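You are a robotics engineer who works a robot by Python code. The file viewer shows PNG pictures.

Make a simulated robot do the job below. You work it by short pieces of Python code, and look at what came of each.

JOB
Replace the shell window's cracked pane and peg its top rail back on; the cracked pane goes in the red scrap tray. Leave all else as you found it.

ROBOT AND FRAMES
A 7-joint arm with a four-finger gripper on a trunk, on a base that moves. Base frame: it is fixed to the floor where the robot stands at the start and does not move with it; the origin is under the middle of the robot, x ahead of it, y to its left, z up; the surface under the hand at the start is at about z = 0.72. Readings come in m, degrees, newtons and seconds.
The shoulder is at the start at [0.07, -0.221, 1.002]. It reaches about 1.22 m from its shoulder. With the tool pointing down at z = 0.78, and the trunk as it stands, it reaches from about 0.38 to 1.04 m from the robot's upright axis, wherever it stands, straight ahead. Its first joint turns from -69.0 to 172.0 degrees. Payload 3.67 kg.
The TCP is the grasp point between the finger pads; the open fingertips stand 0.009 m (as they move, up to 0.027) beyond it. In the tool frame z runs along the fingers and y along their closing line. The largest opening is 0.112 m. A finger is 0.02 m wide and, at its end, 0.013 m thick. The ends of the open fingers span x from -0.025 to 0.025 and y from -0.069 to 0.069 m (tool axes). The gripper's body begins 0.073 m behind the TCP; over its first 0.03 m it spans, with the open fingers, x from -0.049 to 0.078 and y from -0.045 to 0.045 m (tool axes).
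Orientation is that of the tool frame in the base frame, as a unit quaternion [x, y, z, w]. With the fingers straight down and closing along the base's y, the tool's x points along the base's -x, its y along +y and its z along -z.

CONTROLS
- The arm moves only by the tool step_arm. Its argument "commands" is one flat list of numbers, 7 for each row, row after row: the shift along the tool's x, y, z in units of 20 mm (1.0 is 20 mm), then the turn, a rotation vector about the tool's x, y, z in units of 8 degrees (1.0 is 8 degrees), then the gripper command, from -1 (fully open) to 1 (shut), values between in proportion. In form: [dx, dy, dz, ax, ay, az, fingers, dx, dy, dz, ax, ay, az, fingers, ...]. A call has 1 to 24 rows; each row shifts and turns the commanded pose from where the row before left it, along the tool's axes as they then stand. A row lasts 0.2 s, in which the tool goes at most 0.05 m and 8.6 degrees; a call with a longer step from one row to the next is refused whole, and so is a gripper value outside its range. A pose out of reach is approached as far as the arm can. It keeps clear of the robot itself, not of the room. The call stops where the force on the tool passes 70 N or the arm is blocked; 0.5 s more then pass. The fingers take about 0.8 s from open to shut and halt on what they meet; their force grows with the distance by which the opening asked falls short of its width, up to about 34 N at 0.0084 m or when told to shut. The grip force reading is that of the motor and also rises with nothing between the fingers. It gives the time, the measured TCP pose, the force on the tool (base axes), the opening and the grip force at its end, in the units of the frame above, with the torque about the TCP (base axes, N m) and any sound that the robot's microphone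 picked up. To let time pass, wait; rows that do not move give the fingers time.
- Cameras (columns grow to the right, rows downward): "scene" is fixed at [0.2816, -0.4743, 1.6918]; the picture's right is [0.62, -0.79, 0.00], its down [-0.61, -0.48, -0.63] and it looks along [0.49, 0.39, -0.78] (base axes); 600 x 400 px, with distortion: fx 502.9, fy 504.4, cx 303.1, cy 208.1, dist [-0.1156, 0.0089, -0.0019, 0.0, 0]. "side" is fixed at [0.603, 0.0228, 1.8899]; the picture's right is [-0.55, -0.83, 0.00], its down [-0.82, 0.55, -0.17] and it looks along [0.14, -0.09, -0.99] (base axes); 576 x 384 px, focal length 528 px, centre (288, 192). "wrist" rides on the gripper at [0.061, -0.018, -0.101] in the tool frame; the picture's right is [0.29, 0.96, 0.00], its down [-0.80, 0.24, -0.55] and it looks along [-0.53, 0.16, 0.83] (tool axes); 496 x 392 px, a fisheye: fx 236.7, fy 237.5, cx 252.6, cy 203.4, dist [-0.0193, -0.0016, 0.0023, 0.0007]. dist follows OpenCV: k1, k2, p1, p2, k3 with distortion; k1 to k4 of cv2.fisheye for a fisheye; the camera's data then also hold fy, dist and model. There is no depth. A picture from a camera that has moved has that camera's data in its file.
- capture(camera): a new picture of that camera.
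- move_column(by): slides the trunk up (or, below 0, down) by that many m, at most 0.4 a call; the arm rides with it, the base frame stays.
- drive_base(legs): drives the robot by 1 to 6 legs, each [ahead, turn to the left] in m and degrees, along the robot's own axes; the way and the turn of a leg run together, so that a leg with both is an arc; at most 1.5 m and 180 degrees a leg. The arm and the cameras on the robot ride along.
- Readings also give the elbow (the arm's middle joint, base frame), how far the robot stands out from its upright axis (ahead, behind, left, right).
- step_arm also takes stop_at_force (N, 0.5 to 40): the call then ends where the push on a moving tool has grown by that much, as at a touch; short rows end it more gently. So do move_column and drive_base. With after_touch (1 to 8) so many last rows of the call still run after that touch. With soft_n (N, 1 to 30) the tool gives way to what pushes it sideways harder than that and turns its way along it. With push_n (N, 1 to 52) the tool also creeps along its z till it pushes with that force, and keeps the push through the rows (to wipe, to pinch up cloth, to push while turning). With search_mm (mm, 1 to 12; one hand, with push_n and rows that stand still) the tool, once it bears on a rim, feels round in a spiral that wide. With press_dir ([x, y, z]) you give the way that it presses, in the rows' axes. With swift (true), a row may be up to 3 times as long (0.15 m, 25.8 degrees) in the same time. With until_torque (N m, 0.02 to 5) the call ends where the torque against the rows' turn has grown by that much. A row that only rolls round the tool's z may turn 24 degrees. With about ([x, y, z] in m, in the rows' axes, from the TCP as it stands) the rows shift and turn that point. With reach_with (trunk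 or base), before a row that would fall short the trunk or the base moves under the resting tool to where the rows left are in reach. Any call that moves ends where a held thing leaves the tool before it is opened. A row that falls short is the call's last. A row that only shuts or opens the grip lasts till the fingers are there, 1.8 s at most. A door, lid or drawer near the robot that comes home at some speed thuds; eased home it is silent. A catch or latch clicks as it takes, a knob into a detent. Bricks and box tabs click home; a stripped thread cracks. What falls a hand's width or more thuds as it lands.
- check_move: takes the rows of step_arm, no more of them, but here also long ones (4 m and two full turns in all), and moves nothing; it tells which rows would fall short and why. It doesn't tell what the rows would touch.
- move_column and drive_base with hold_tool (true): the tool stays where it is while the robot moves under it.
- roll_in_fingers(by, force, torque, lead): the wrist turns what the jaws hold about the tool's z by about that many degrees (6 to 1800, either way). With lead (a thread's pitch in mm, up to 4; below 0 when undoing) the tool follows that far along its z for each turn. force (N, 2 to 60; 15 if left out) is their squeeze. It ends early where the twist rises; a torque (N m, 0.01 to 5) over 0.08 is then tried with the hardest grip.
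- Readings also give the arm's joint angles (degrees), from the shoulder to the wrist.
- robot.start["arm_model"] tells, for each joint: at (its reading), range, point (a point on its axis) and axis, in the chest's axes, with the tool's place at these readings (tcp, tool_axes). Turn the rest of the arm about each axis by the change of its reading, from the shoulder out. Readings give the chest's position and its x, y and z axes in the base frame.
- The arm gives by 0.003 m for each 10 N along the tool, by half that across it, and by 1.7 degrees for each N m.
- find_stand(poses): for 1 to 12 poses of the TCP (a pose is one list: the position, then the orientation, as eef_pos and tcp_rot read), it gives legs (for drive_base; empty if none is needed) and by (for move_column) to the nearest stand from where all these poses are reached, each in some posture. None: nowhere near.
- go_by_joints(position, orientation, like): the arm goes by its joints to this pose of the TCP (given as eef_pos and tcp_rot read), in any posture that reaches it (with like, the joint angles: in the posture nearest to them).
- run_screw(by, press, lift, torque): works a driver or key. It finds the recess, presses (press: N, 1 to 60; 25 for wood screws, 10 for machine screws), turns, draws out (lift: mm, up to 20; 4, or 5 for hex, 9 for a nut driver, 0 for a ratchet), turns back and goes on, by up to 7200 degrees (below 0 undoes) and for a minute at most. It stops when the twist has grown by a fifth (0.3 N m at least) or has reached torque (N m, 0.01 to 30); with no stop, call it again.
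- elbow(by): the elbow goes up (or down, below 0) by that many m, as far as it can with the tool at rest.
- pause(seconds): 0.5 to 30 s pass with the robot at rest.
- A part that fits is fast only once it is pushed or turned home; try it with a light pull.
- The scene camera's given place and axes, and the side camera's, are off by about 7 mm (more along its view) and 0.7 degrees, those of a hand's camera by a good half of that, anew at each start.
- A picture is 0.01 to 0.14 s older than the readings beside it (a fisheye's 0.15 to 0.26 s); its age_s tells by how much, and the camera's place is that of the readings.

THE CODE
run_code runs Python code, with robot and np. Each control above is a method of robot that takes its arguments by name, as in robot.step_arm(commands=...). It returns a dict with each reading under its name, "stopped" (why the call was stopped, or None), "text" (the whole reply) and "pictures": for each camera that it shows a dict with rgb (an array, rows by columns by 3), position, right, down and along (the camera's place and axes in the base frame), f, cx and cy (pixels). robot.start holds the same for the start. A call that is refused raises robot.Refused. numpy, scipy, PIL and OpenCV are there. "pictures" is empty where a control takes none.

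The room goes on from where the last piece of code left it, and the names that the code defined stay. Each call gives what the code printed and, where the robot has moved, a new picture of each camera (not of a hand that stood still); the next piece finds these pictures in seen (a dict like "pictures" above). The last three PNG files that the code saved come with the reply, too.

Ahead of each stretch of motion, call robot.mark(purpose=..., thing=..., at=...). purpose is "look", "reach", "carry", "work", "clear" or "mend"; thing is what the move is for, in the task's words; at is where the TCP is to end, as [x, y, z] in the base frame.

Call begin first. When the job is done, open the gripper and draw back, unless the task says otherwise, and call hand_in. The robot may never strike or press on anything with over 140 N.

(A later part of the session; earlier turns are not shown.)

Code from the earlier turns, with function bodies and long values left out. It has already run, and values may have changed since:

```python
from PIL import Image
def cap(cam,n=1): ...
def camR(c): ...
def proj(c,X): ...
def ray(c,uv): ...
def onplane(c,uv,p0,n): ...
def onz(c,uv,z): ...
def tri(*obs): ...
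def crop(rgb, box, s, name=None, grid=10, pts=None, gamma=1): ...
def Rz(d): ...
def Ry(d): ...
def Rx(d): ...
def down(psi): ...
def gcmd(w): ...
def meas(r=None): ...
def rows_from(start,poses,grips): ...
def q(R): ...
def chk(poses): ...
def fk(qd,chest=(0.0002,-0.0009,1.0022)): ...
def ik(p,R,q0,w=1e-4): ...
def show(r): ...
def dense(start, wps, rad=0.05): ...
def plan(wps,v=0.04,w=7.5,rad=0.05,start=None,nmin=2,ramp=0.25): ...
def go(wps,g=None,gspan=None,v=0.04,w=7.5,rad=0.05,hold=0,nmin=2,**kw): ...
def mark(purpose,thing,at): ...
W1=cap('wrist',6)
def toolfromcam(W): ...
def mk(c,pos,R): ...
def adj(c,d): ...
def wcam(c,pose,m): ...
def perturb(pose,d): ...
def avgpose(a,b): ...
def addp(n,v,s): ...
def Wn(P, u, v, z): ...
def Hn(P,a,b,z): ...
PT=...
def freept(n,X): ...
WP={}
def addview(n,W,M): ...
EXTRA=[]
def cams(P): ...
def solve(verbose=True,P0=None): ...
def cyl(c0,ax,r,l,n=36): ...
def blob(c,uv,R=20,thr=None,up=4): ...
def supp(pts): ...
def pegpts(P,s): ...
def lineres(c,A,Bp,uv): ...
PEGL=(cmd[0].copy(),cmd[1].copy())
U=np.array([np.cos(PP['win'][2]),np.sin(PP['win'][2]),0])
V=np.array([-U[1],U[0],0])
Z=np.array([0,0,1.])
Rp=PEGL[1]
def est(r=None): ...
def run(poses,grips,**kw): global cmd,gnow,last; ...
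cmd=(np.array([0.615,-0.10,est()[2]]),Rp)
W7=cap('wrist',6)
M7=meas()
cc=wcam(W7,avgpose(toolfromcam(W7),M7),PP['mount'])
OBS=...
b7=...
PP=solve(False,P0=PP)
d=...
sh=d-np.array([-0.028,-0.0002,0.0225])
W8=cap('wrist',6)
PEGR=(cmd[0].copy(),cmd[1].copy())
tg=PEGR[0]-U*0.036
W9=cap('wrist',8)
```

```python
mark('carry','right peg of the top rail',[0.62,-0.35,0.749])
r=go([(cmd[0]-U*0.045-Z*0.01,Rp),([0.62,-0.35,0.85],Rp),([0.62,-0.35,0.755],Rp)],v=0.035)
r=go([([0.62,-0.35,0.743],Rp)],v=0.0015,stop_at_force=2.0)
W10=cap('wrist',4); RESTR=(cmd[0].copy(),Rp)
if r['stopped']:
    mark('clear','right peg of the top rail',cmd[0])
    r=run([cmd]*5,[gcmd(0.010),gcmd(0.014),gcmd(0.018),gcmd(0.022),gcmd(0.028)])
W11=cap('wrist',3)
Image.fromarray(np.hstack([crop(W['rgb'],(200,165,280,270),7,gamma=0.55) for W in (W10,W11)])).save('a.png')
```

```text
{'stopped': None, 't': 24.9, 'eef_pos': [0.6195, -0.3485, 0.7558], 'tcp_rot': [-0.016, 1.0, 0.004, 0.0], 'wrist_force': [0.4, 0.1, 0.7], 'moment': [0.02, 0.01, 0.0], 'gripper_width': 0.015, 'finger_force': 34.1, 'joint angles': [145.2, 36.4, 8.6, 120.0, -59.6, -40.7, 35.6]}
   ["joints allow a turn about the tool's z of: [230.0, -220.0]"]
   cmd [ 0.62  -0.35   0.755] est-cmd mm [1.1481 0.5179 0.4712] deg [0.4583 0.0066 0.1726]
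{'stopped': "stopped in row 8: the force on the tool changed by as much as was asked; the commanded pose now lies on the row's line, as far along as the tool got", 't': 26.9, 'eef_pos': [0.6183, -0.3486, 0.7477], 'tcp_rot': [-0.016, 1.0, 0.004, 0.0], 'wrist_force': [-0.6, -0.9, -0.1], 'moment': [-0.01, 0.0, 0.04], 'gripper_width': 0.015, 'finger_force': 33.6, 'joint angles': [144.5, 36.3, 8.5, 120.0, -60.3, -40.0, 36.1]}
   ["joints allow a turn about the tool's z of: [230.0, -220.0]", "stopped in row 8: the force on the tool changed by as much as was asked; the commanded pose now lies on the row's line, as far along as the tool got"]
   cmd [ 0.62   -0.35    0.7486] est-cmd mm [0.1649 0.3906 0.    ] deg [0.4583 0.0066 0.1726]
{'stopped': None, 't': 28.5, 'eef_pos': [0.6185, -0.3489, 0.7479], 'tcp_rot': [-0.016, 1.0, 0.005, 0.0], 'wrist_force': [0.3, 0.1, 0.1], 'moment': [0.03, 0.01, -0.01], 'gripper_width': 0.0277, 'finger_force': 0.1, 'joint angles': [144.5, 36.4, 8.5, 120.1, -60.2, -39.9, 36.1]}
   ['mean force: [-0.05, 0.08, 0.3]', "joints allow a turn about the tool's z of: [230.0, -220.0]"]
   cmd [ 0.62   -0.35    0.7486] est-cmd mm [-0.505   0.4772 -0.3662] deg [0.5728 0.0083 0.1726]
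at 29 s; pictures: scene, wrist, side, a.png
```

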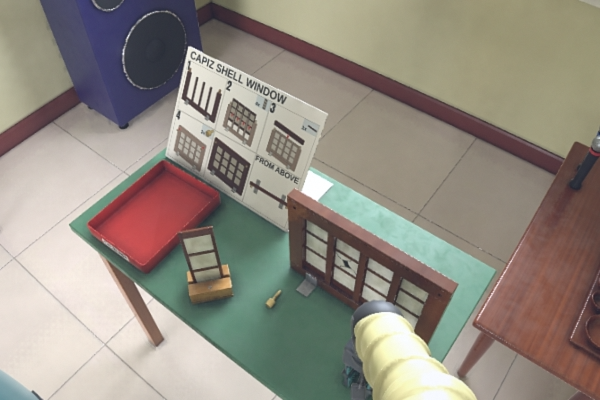

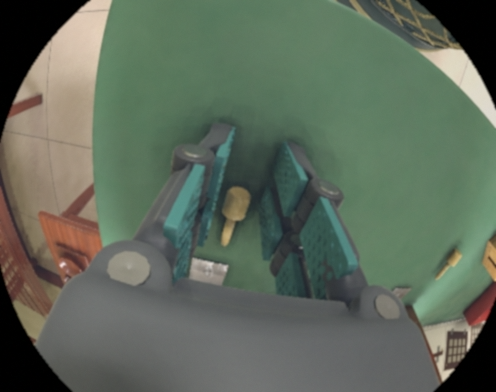

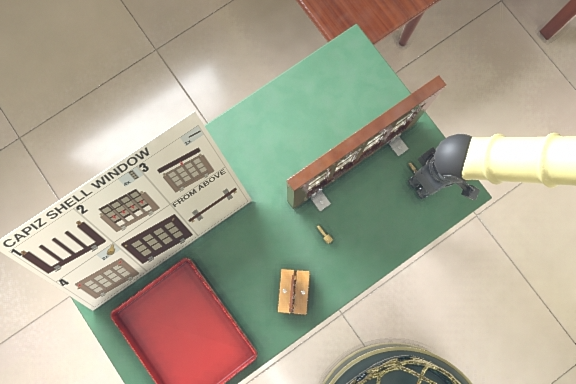

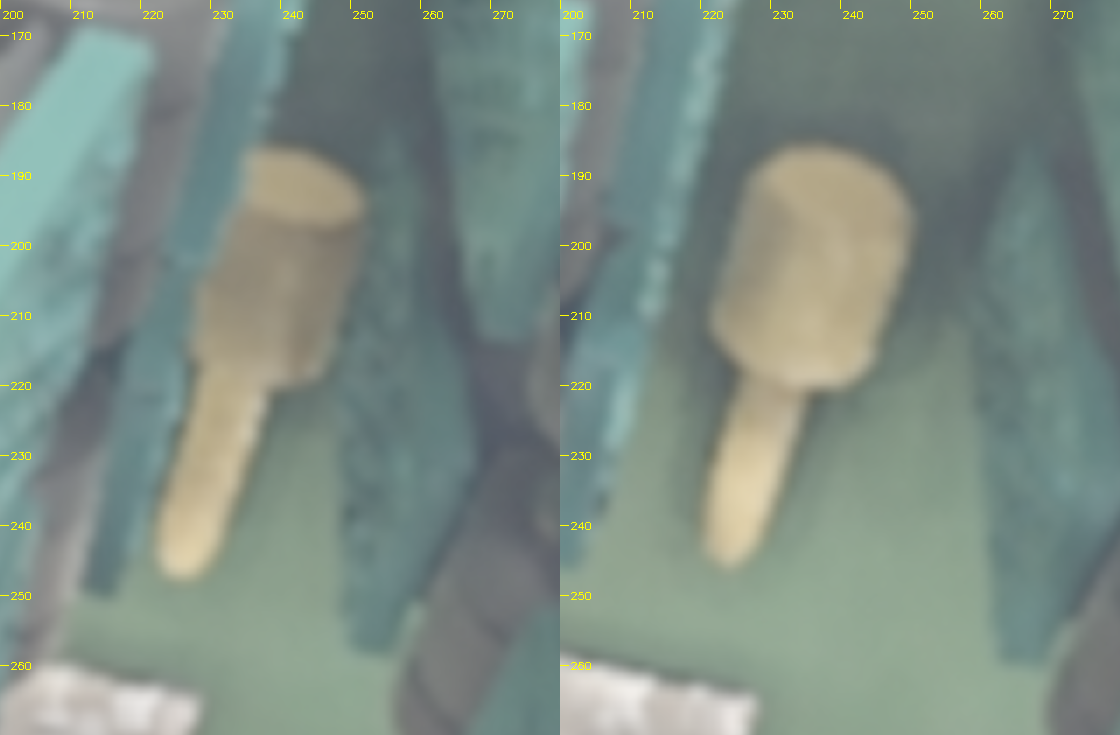

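```python
C=cams(PP); U=np.array([np.cos(PP['win'][2]),np.sin(PP['win'][2]),0]); V=np.array([-U[1],U[0],0]); yaw=np.degrees(PP['win'][2])
print('seam',[onplane(C['W7'],uv,Wn(PP,0,0,0),U) for uv in ((214,202),(254,211.3))], 'top',PP['zt']+PP['H'])
OFF=np.array([0.0011,-0.0001,0.0006])
Rr=down(yaw+90)
tg=Wn(PP,PP['th'][0]/2,0,PP['H'][0])+OFF; print(tg)
mark('reach','top rail',tg)
r=go([(cmd[0]+Z*0.04,Rp),([0.63,-0.29,1.06],down(yaw+70)),(tg+Z*0.085,Rr),(tg+Z*0.012,Rr)],g=gcmd(0.055),gspan=(0.9,2),rad=[0.03,0.07,0.05])
W12=cap('wrist',6); M12=meas(); c12=cmd
cc=wcam(W12,avgpose(toolfromcam(W12),M12),PP['mount'])
edge=lambda a,b,n=30:[a+(b-a)*t for t in np.linspace(0,1,n)]
E=edge(PT['rFL'](PP),PT['rFR'](PP))+edge(PT['rBL'](PP),PT['rBR'](PP))
crop(W12['rgb'],(130,0,400,300),4,'a.png',grid=10,gamma=0.7,pts=np.vstack([proj(cc,E),proj(cc,[PT[k](PP) for k in PT])]))
```

```text
seam [array([ 0.7437, -0.4127,  0.9324]), array([ 0.7429, -0.3841,  0.932 ])] top [0.9709]
[ 0.7512 -0.2427  0.9715]
{'stopped': None, 't': 32.6, 'eef_pos': [0.7503, -0.243, 0.9823], 'tcp_rot': [0.718, -0.696, 0.0, -0.002], 'wrist_force': [0.8, -0.2, -0.5], 'moment': [0.03, -0.01, 0.03], 'gripper_width': 0.0546, 'finger_force': 0.1, 'joint angles': [140.9, 36.1, 39.5, 98.6, -52.0, -73.2, -53.3]}
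   ["joints allow a turn about the tool's z of: [280.0, -130.0]"]
   cmd [ 0.7512 -0.2427  0.9835] est-cmd mm [ 0.2045  0.1041 -0.4022] deg [ 0.1644 -0.1597  0.1043]
at 33 s; pictures: scene, wrist, side, a.png
```

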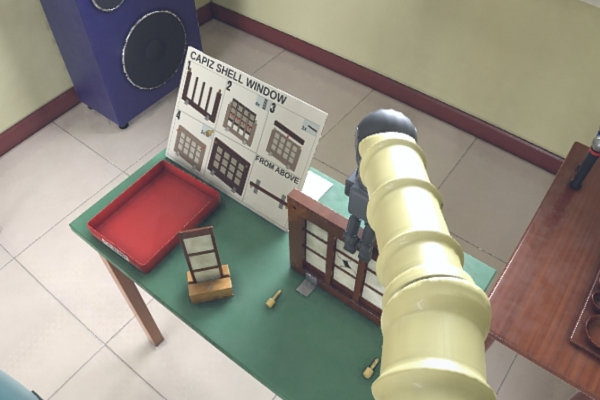

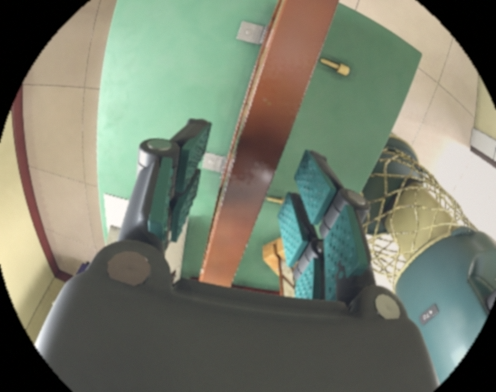

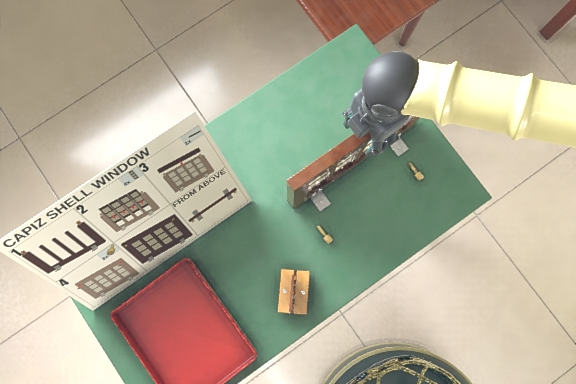

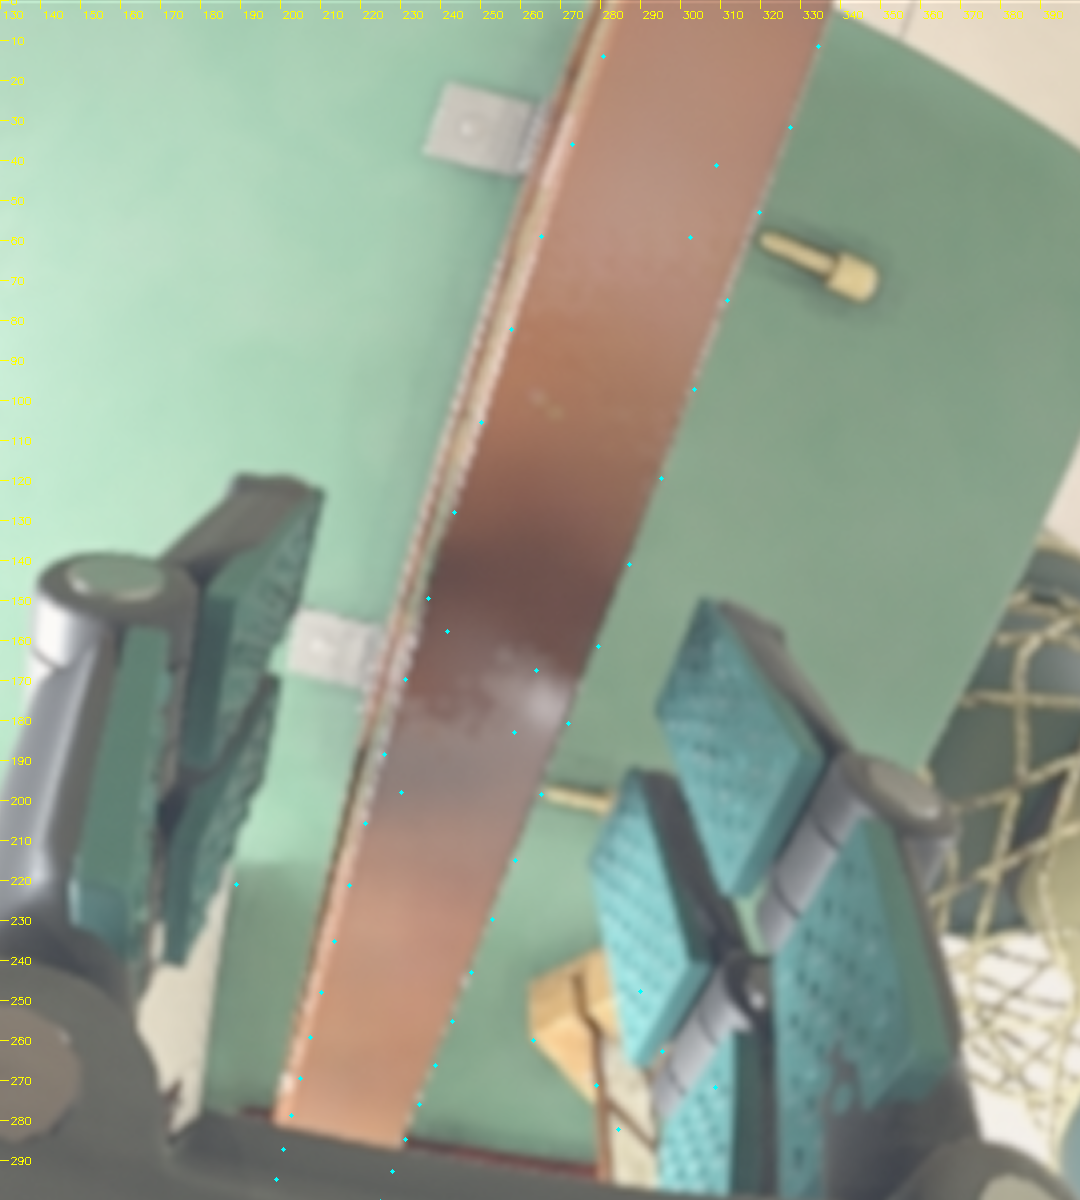

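```python
ct=wcam(W1,(np.zeros(3),np.eye(3)),PP['mount'])
zz=0.012
Lp=np.array([onz(ct,uv,zz) for uv in ((280.5,13),(257.5,82),(237,149),(217.3,221),(202.5,278))]); Rp_=np.array([onz(ct,uv,zz) for uv in ((334.8,11),(311.5,75),(286.5,141),(264.5,198.5),(230.5,285))])
print(Lp,Rp_); a=np.polyfit(Lp[:,0],Lp[:,1],1); b=np.polyfit(Rp_[:,0],Rp_[:,1],1); print(a,b,np.degrees((a[0]+b[0])/2),(a[1]+b[1])/2)
dy=(a[1]+b[1])/2; assert abs(dy)<0.002
tg=cmd[0]-Z*0.012+cmd[1][:,1]*dy
mark('reach','top rail',tg)
c0=cmd[0]
r=run([(c0+(tg-c0)*t,Rr) for t in (0.3,0.8,1,1,1,1,1)],[gcmd(0.048),gcmd(0.038),gcmd(0.029),gcmd(0.022),1,1,1])
W13=cap('wrist',6); RAIL=(cmd[0].copy(),cmd[1].copy())
```

```text
[[ 0.0893 -0.0107  0.012 ]
 [ 0.0532 -0.0105  0.012 ]
 [ 0.0179 -0.0105  0.012 ]
 [-0.0297 -0.0105  0.012 ]
 [-0.088  -0.0109  0.012 ]] [[ 0.101   0.0124  0.012 ]
 [ 0.065   0.0123  0.012 ]
 [ 0.0293  0.012   0.012 ]
 [-0.0063  0.0119  0.012 ]
 [-0.0895  0.0117  0.012 ]]
[ 0.0011 -0.0106] [0.0039 0.012 ] 0.14145612991296885 0.0006856217947798339
{'stopped': None, 't': 34.7, 'eef_pos': [0.7499, -0.2421, 0.9714], 'tcp_rot': [0.718, -0.696, 0.0, -0.002], 'wrist_force': [1.7, -1.3, 1.2], 'moment': [0.0, -0.01, 0.0], 'gripper_width': 0.0242, 'finger_force': 32.9, 'joint angles': [140.4, 36.2, 39.0, 99.1, -52.4, -72.1, -53.1]}
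   ['mean force: [0.7, -1.79, 1.26]', "joints allow a turn about the tool's z of: [280.0, -130.0]"]
   cmd [ 0.7505 -0.2427  0.9715] est-cmd mm [ 0.4331 -0.2114  0.2406] deg [ 0.1644 -0.1597  0.1043]
at 35 s; pictures: scene, wrist, side
```

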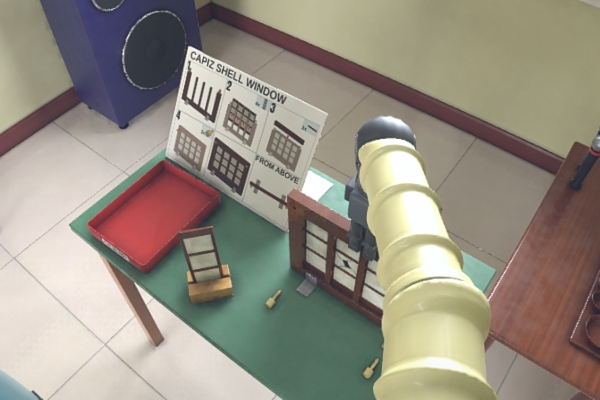

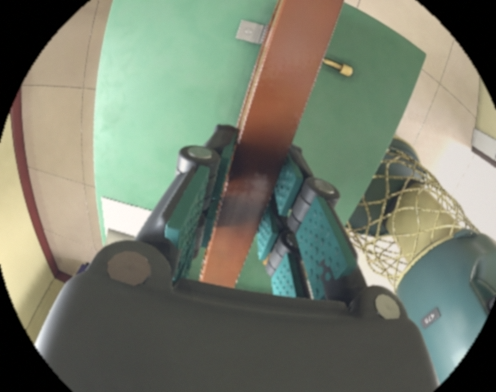

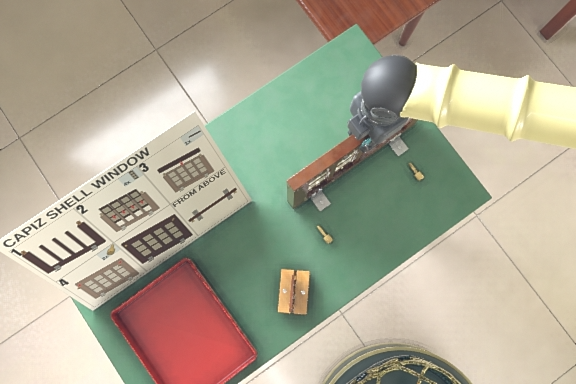

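```python
tg=RAIL[0]+Z*0.045
mark('work','top rail',tg)
r=go([(tg,Rr)],v=0.005,stop_at_force=25)
W14=cap('wrist',6); S14=cap('scene',6); D14=cap('side',6); M14=meas()
crop(S14['rgb'],(275,160,395,300),8,'a.png',gamma=0.7)
crop(D14['rgb'],(275,55,465,225),6,'b.png',gamma=0.9)
crop(W14['rgb'],(130,0,400,300),4,'c.png',grid=10,gamma=0.7)
```

```text
{'stopped': None, 't': 37.5, 'eef_pos': [0.7487, -0.2421, 1.0162], 'tcp_rot': [0.718, -0.696, 0.0, -0.001], 'wrist_force': [0.1, -0.1, -1.0], 'moment': [0.01, -0.02, -0.01], 'gripper_width': 0.0242, 'finger_force': 33.4, 'joint angles': [142.4, 35.9, 40.3, 96.9, -50.5, -75.9, -54.3]}
   ["joints allow a turn about the tool's z of: [280.0, -130.0]"]
   cmd [ 0.7505 -0.2427  1.0165] est-cmd mm [ 0.3443 -0.2031 -0.2278] deg [ 0.0822 -0.0798  0.1043]
at 38 s; pictures: scene, wrist, side, a.png, b.png, c.png
```

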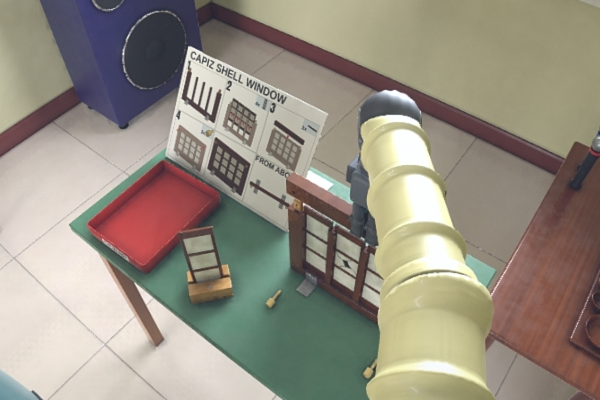

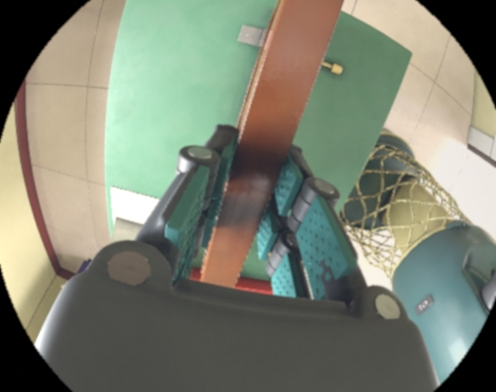

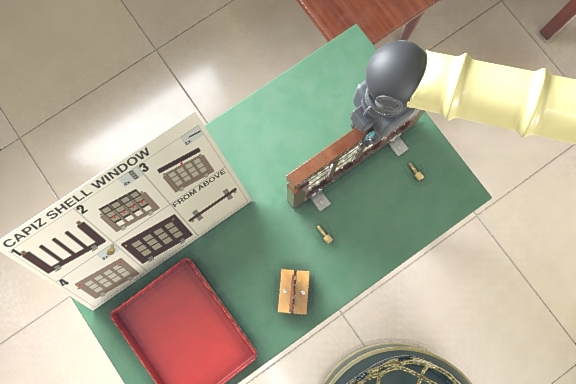

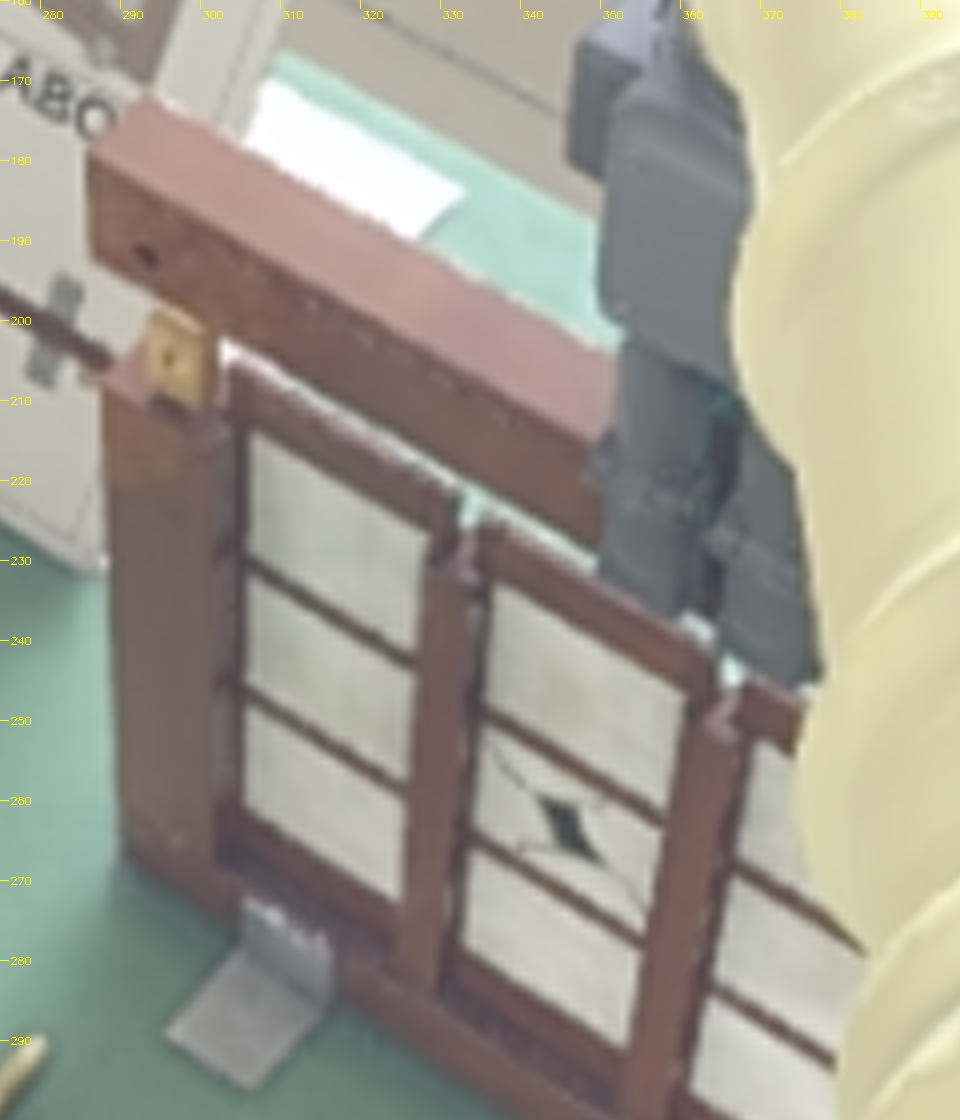

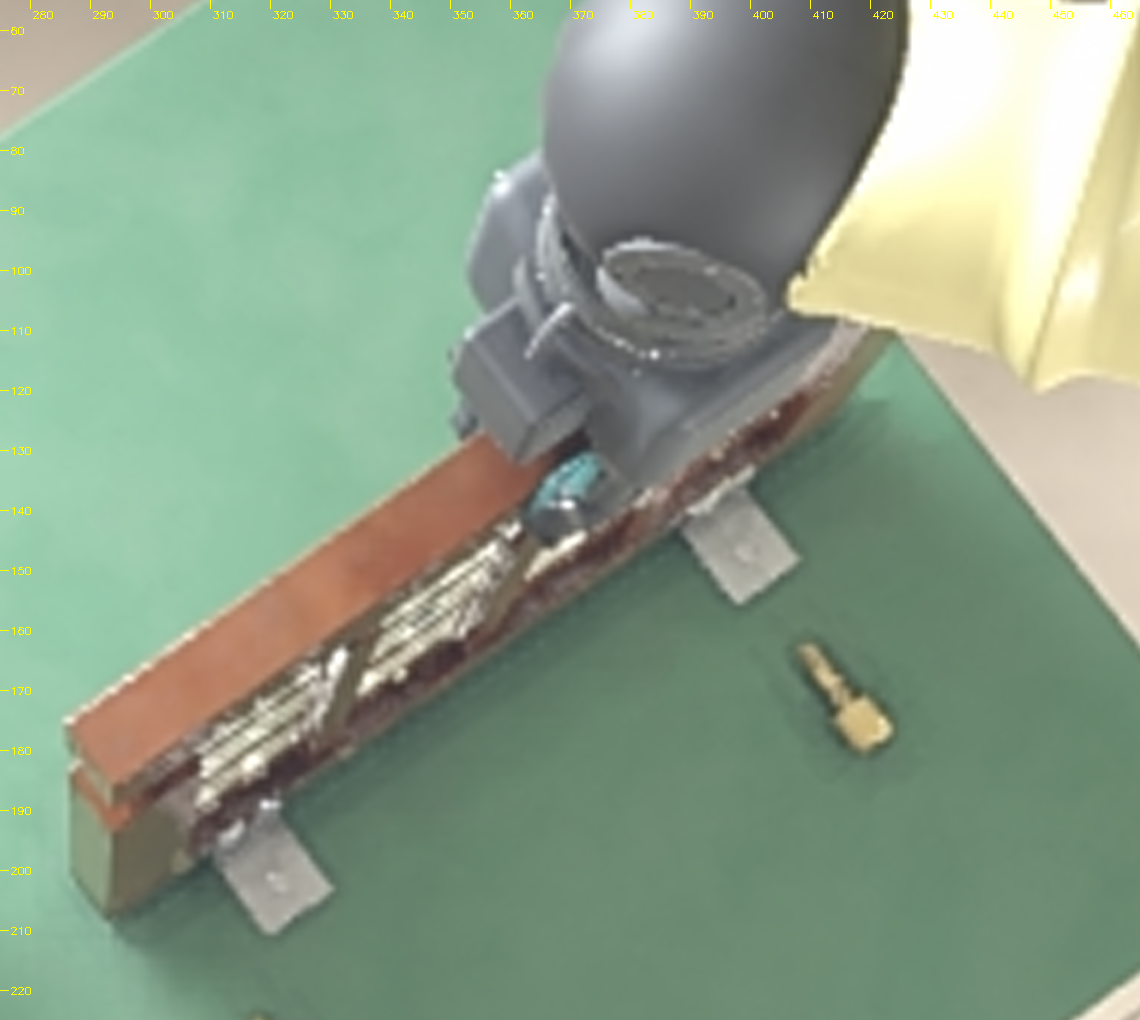

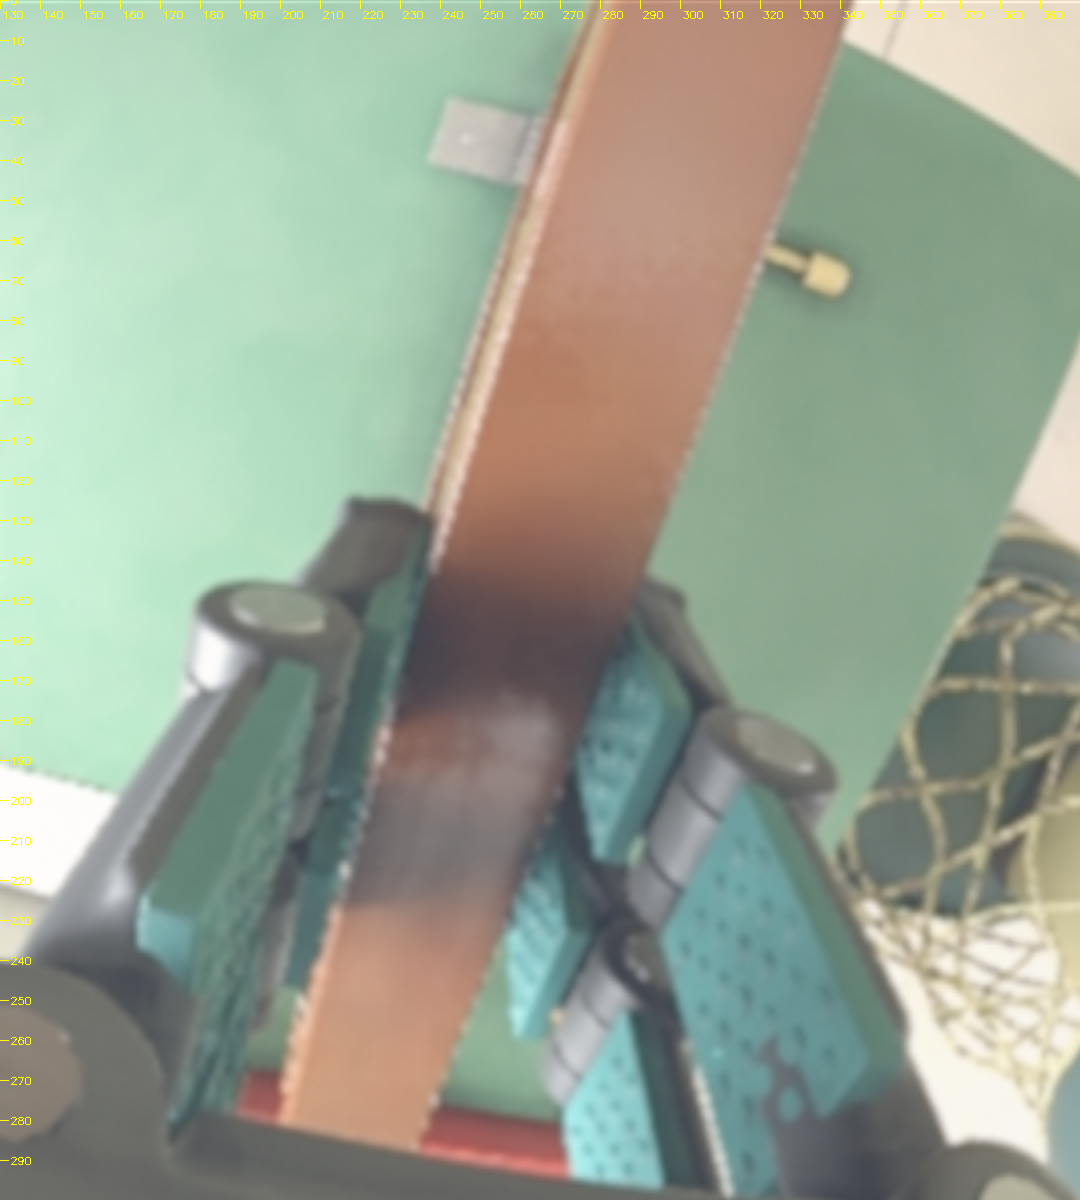

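```python
rest=np.array([0.570,-0.247,0.7575])
mark('carry','top rail',rest)
r=go([(cmd[0]+Z*0.015,Rr),([0.59,-0.247,1.02],Rr),([0.570,-0.247,0.86],Rr),(rest+Z*0.008,Rr)],v=0.035,rad=[0.015,0.08,0.05])
r=go([(rest-Z*0.007,Rr)],v=0.0015,stop_at_force=3.0)
W15=cap('wrist',4); S15=cap('scene',6); D15=cap('side',6); RESTRAIL=(cmd[0].copy(),Rr)
crop(S15['rgb'],(275,180,395,300),8,'a.png',gamma=0.7)
crop(D15['rgb'],(275,65,455,225),6,'b.png',gamma=0.9)
```

```text
{'stopped': None, 't': 40.8, 'eef_pos': [0.5692, -0.2462, 0.7669], 'tcp_rot': [0.718, -0.696, -0.001, -0.002], 'wrist_force': [-1.6, 0.9, -1.6], 'moment': [0.0, -0.02, 0.0], 'gripper_width': 0.0242, 'finger_force': 33.2, 'joint angles': [138.9, 43.2, 27.1, 128.9, -74.7, -51.6, -30.7]}
   ["joints allow a turn about the tool's z of: [300.0, -140.0]"]
   cmd [ 0.57   -0.247   0.7655] est-cmd mm [0.2403 0.1626 0.6756] deg [ 0.2443 -0.0775  0.1043]
{'stopped': "stopped in row 11: the force on the tool changed by as much as was asked; the commanded pose now lies on the row's line, as far along as the tool got", 't': 43.4, 'eef_pos': [0.5696, -0.2458, 0.7579], 'tcp_rot': [0.718, -0.696, 0.0, -0.001], 'wrist_force': [0.0, -0.3, -1.1], 'moment': [-0.02, -0.01, 0.03], 'gripper_width': 0.0242, 'finger_force': 33.3, 'joint angles': [138.1, 42.7, 26.7, 128.8, -75.5, -50.7, -30.2]}
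   ["joints allow a turn about the tool's z of: [300.0, -140.0]", "stopped in row 11: the force on the tool changed by as much as was asked; the commanded pose now lies on the row's line, as far along as the tool got"]
   cmd [ 0.57   -0.247   0.7568] est-cmd mm [0.4904 0.592  0.    ] deg [ 0.0822 -0.0798  0.1043]
at 43 s; pictures: scene, wrist, side, a.png, b.png
```

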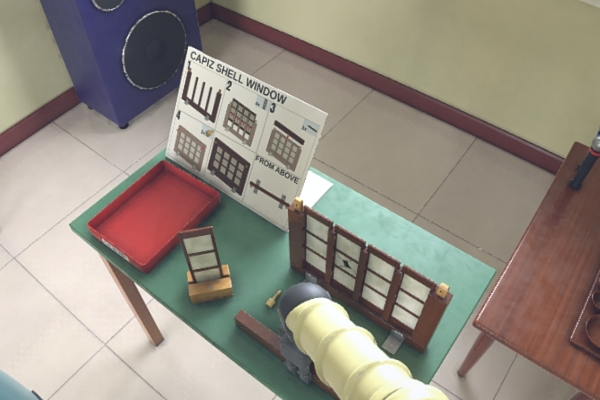

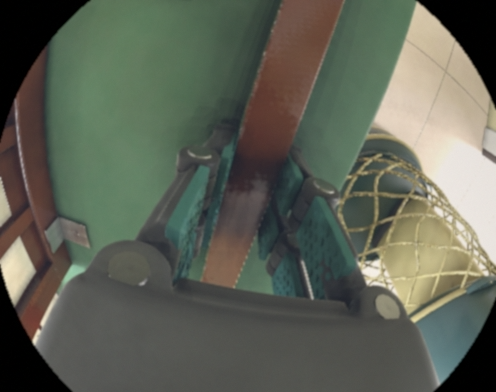

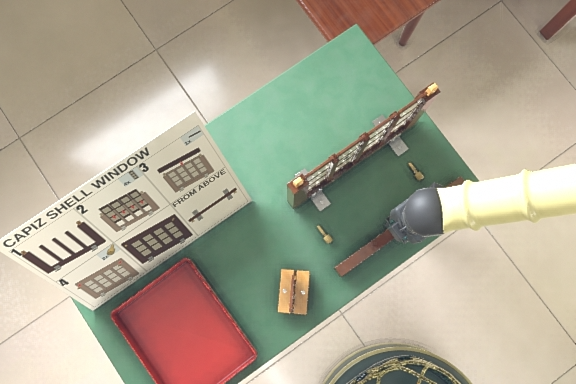

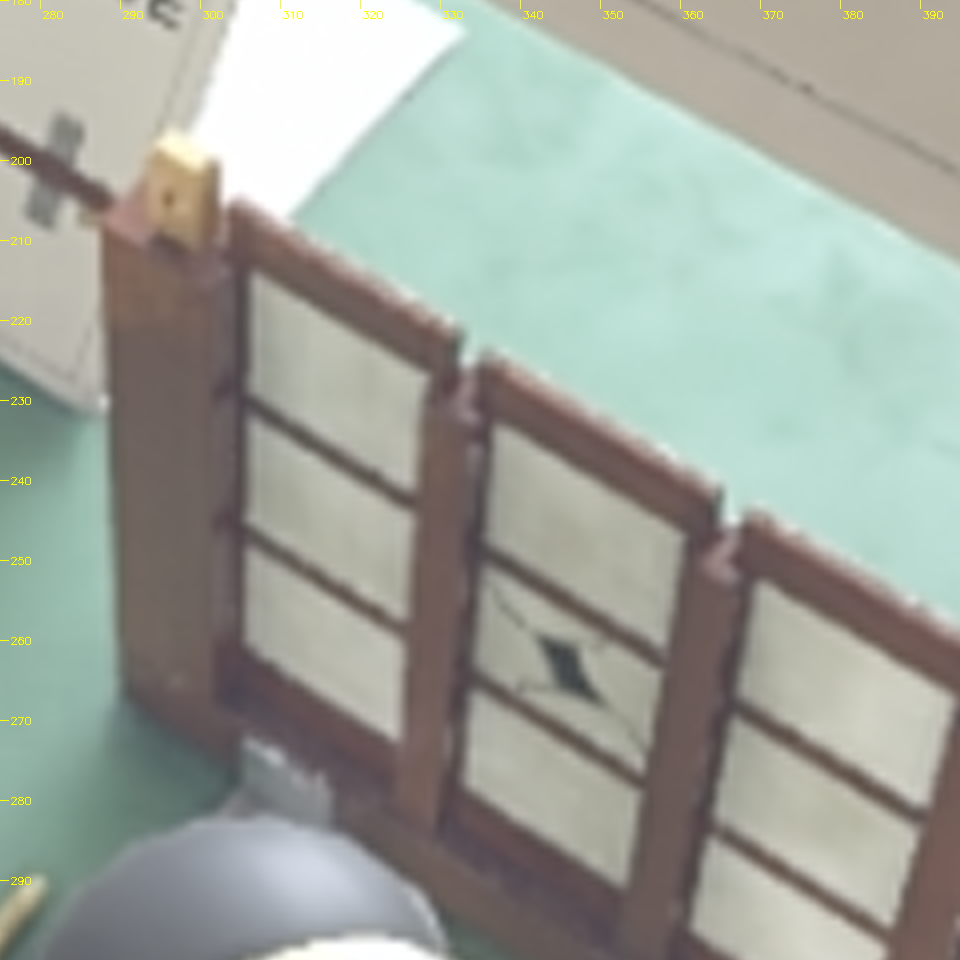

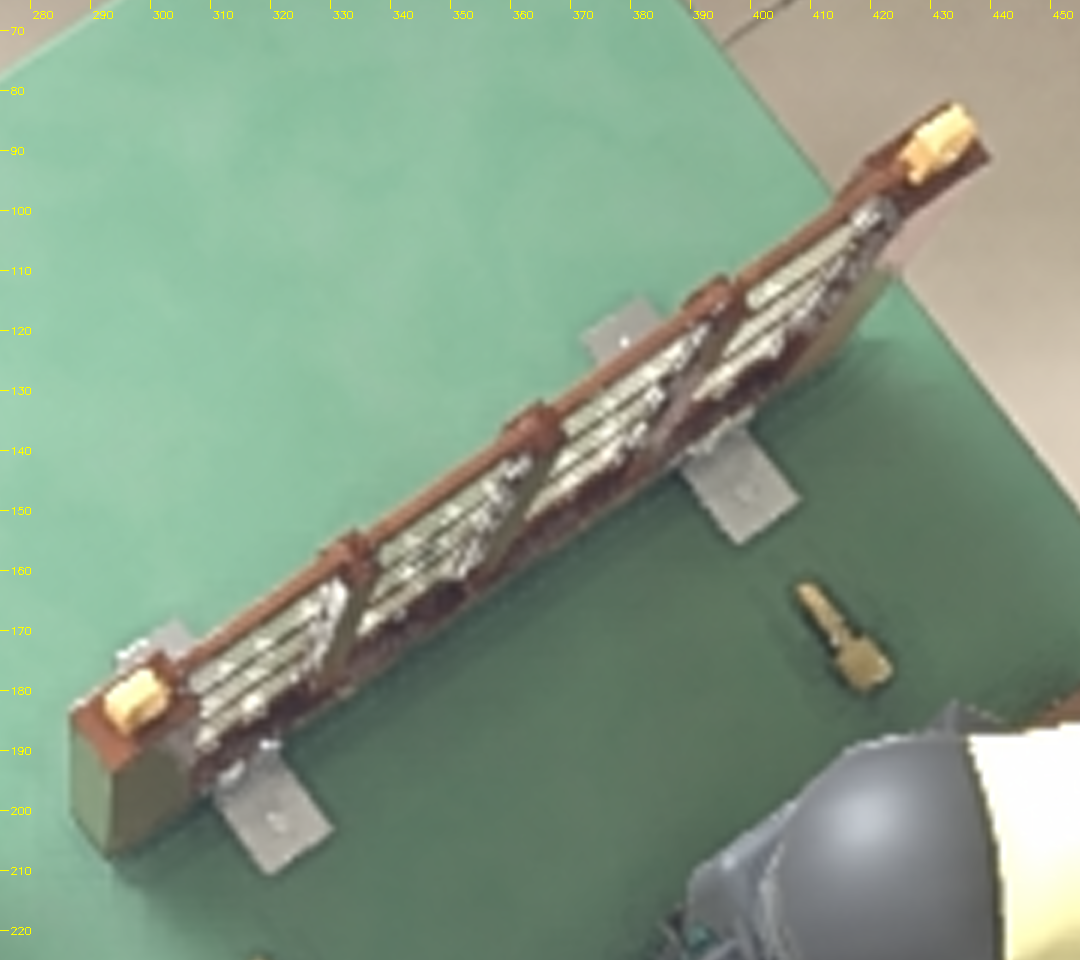

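```python
def toW(X): d=np.array(X)-Wn(PP,0,0,0); return np.array([d@U,d@V,X[2]])
um=PP['th'][0]/2
for n,uv,u in (('p2 TL',(335.3,224.3),um),('p2 TR',(364.8,241.3),um),('p1 TL',(304,205),um),('p1 TR',(332.5,221.3),um),('p3 TL',(368.8,243.8),um),('mul1 top',(333.3,229.8),um),('mul2 top',(365.7,249),um),('tenon',(297.8,198.3),um),
   ('p2 shell TL',(336.8,231.5),um-0.001),('p2 shell BL',(333.3,278.5),um-0.001),('p2 shell BR',(353.3,291.2),um-0.001),('botrail top',(329.5,285.5),0.002)):
    print(n,toW(onplane(C['S'],uv,Wn(PP,u,0,0),U)))
for n,uv in (('mul1',(332.5,157)),('mul2',(363.7,135.7)),('mul3',(394.3,114.6))): print(n,toW(onz(C['D'],uv,0.932)))
print(PP['paneTL'],PP['paneTR'],np.linalg.norm(PP['paneTL']-PP['paneTR']))
crop(S15['rgb'],(322,212,378,262),18,'a.png',gamma=0.7)
crop(D15['rgb'],(322,122,378,172),18,'b.png',gamma=0.9)
```

```text
p2 TL [0.0113 0.068  0.9524]
p2 TR [0.0113 0.0039 0.954 ]
p1 TL [0.0113 0.1399 0.9543]
p1 TR [0.0113 0.0745 0.9563]
p3 TL [ 0.0113 -0.0046  0.9537]
mul1 top [0.0113 0.0713 0.9326]
mul2 top [ 0.0113 -0.0005  0.9334]
tenon [0.0113 0.1545 0.9633]
p2 shell TL [0.0103 0.0628 0.9354]
p2 shell BL [0.0103 0.0606 0.7673]
p2 shell BR [0.0103 0.0096 0.7678]
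botrail top [0.002  0.0634 0.7463]
mul1 [0.0148 0.072  0.932 ]
mul2 [ 0.0142 -0.      0.932 ]
mul3 [ 0.0139 -0.0719  0.932 ]
[0.5608 0.0519 0.9303] [0.6126 0.0117 0.9303] 0.06558479911414408
at 43 s; pictures: a.png, b.png
```

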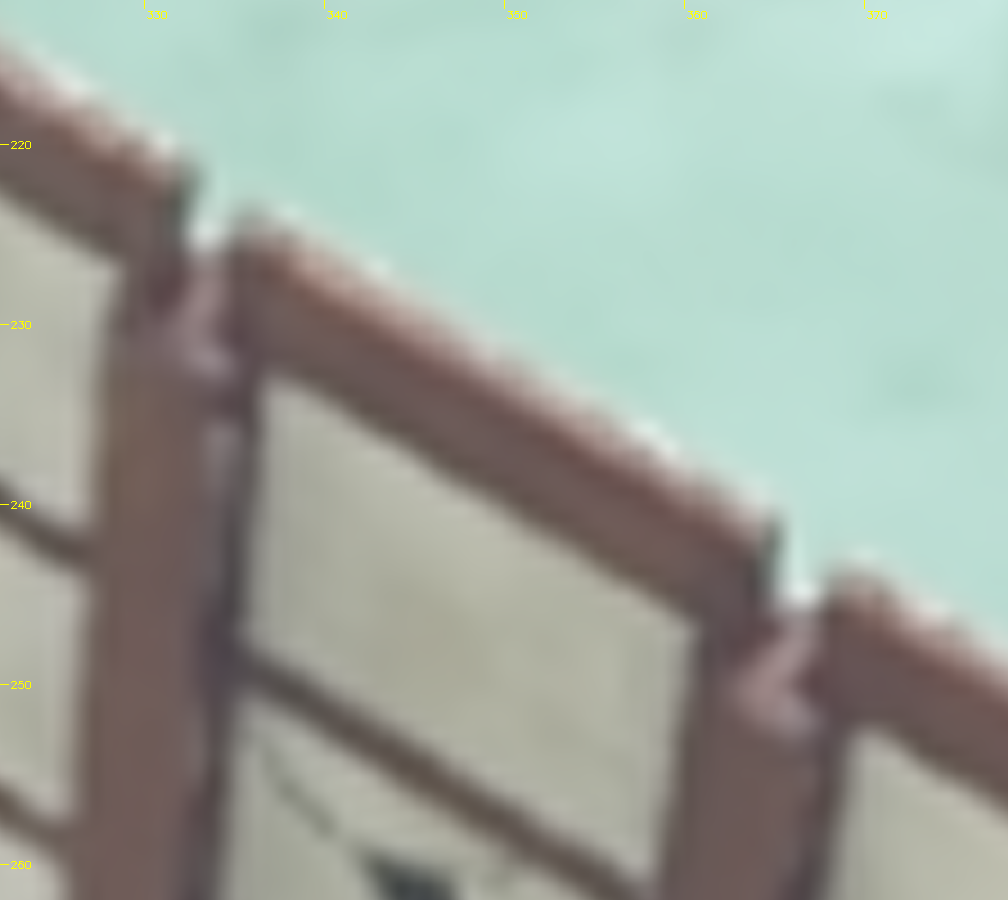

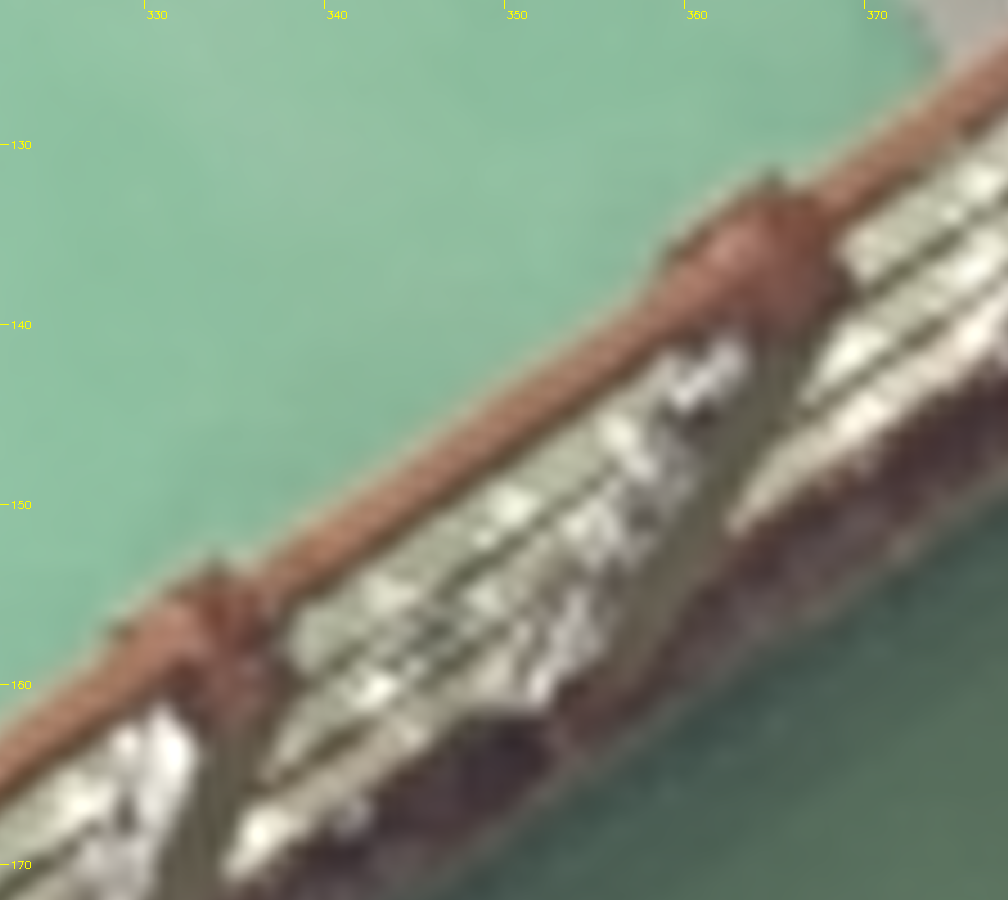

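```python
mark('clear','top rail',cmd[0]+Z*0.05)
r=run([cmd]*3,[gcmd(0.020),gcmd(0.030),gcmd(0.042)])
W16=cap('wrist',3)
tg=Wn(PP,um,0.036,0)*[1,1,0]+[0,0,0.9635]+np.array([0.0005,-0.0001,0.0006]); print(tg)
mark('reach','cracked pane',tg)
r=go([(cmd[0]+Z*0.06,Rr),([0.60,-0.23,1.04],Rr),(tg+Z*0.075,Rr),(tg+Z*0.022,Rr)],g=gcmd(0.034),gspan=(1,2.5),rad=[0.03,0.09,0.045])
W17=cap('wrist',8); M17=meas(); c17=cmd
cc=wcam(W17,avgpose(toolfromcam(W17),M17),PP['mount'])
z0=PP['zt'][0]
E=[Wn(PP,um+du,v,0.953-z0) for du in (-0.002,0.002) for v in (0.0032,0.0688,-0.0032,-0.0688,0.0752,0.141)]
crop(W17['rgb'],(170,20,340,300),4.2,'a.png',grid=10,gamma=0.7,pts=proj(cc,E))
crop(W17['rgb'],(200,90,300,240),8,'b.png',grid=10,gamma=0.7)
```

```text
{'stopped': None, 't': 44.8, 'eef_pos': [0.5694, -0.2462, 0.7575], 'tcp_rot': [0.718, -0.696, -0.001, -0.002], 'wrist_force': [-0.3, 0.1, -0.5], 'moment': [-0.01, -0.03, -0.01], 'gripper_width': 0.0414, 'finger_force': 0.1, 'joint angles': [138.1, 42.8, 26.6, 128.8, -75.4, -50.7, -30.3]}
   ['mean force: [-0.1, 0.33, -0.41]', "joints allow a turn about the tool's z of: [300.0, -140.0]"]
   cmd [ 0.57   -0.247   0.7568] est-cmd mm [-0.2827  0.0224  0.3463] deg [ 0.2443 -0.0775  0.1043]
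[ 0.7495 -0.2067  0.9641]
{'stopped': None, 't': 48.2, 'eef_pos': [0.7486, -0.2071, 0.9867], 'tcp_rot': [0.717, -0.697, -0.002, 0.001], 'wrist_force': [-0.3, 0.1, 0.0], 'moment': [-0.01, 0.0, 0.02], 'gripper_width': 0.0339, 'finger_force': 0.0, 'joint angles': [140.4, 33.2, 40.6, 98.4, -50.4, -72.5, -51.3]}
   ["joints allow a turn about the tool's z of: [260.0, -130.0]"]
   cmd [ 0.7495 -0.2067  0.9861] est-cmd mm [ 0.4455 -0.5632  0.3175] deg [ 0.0775  0.2443 -0.0578]
at 48 s; pictures: scene, wrist, side, a.png, b.png
```

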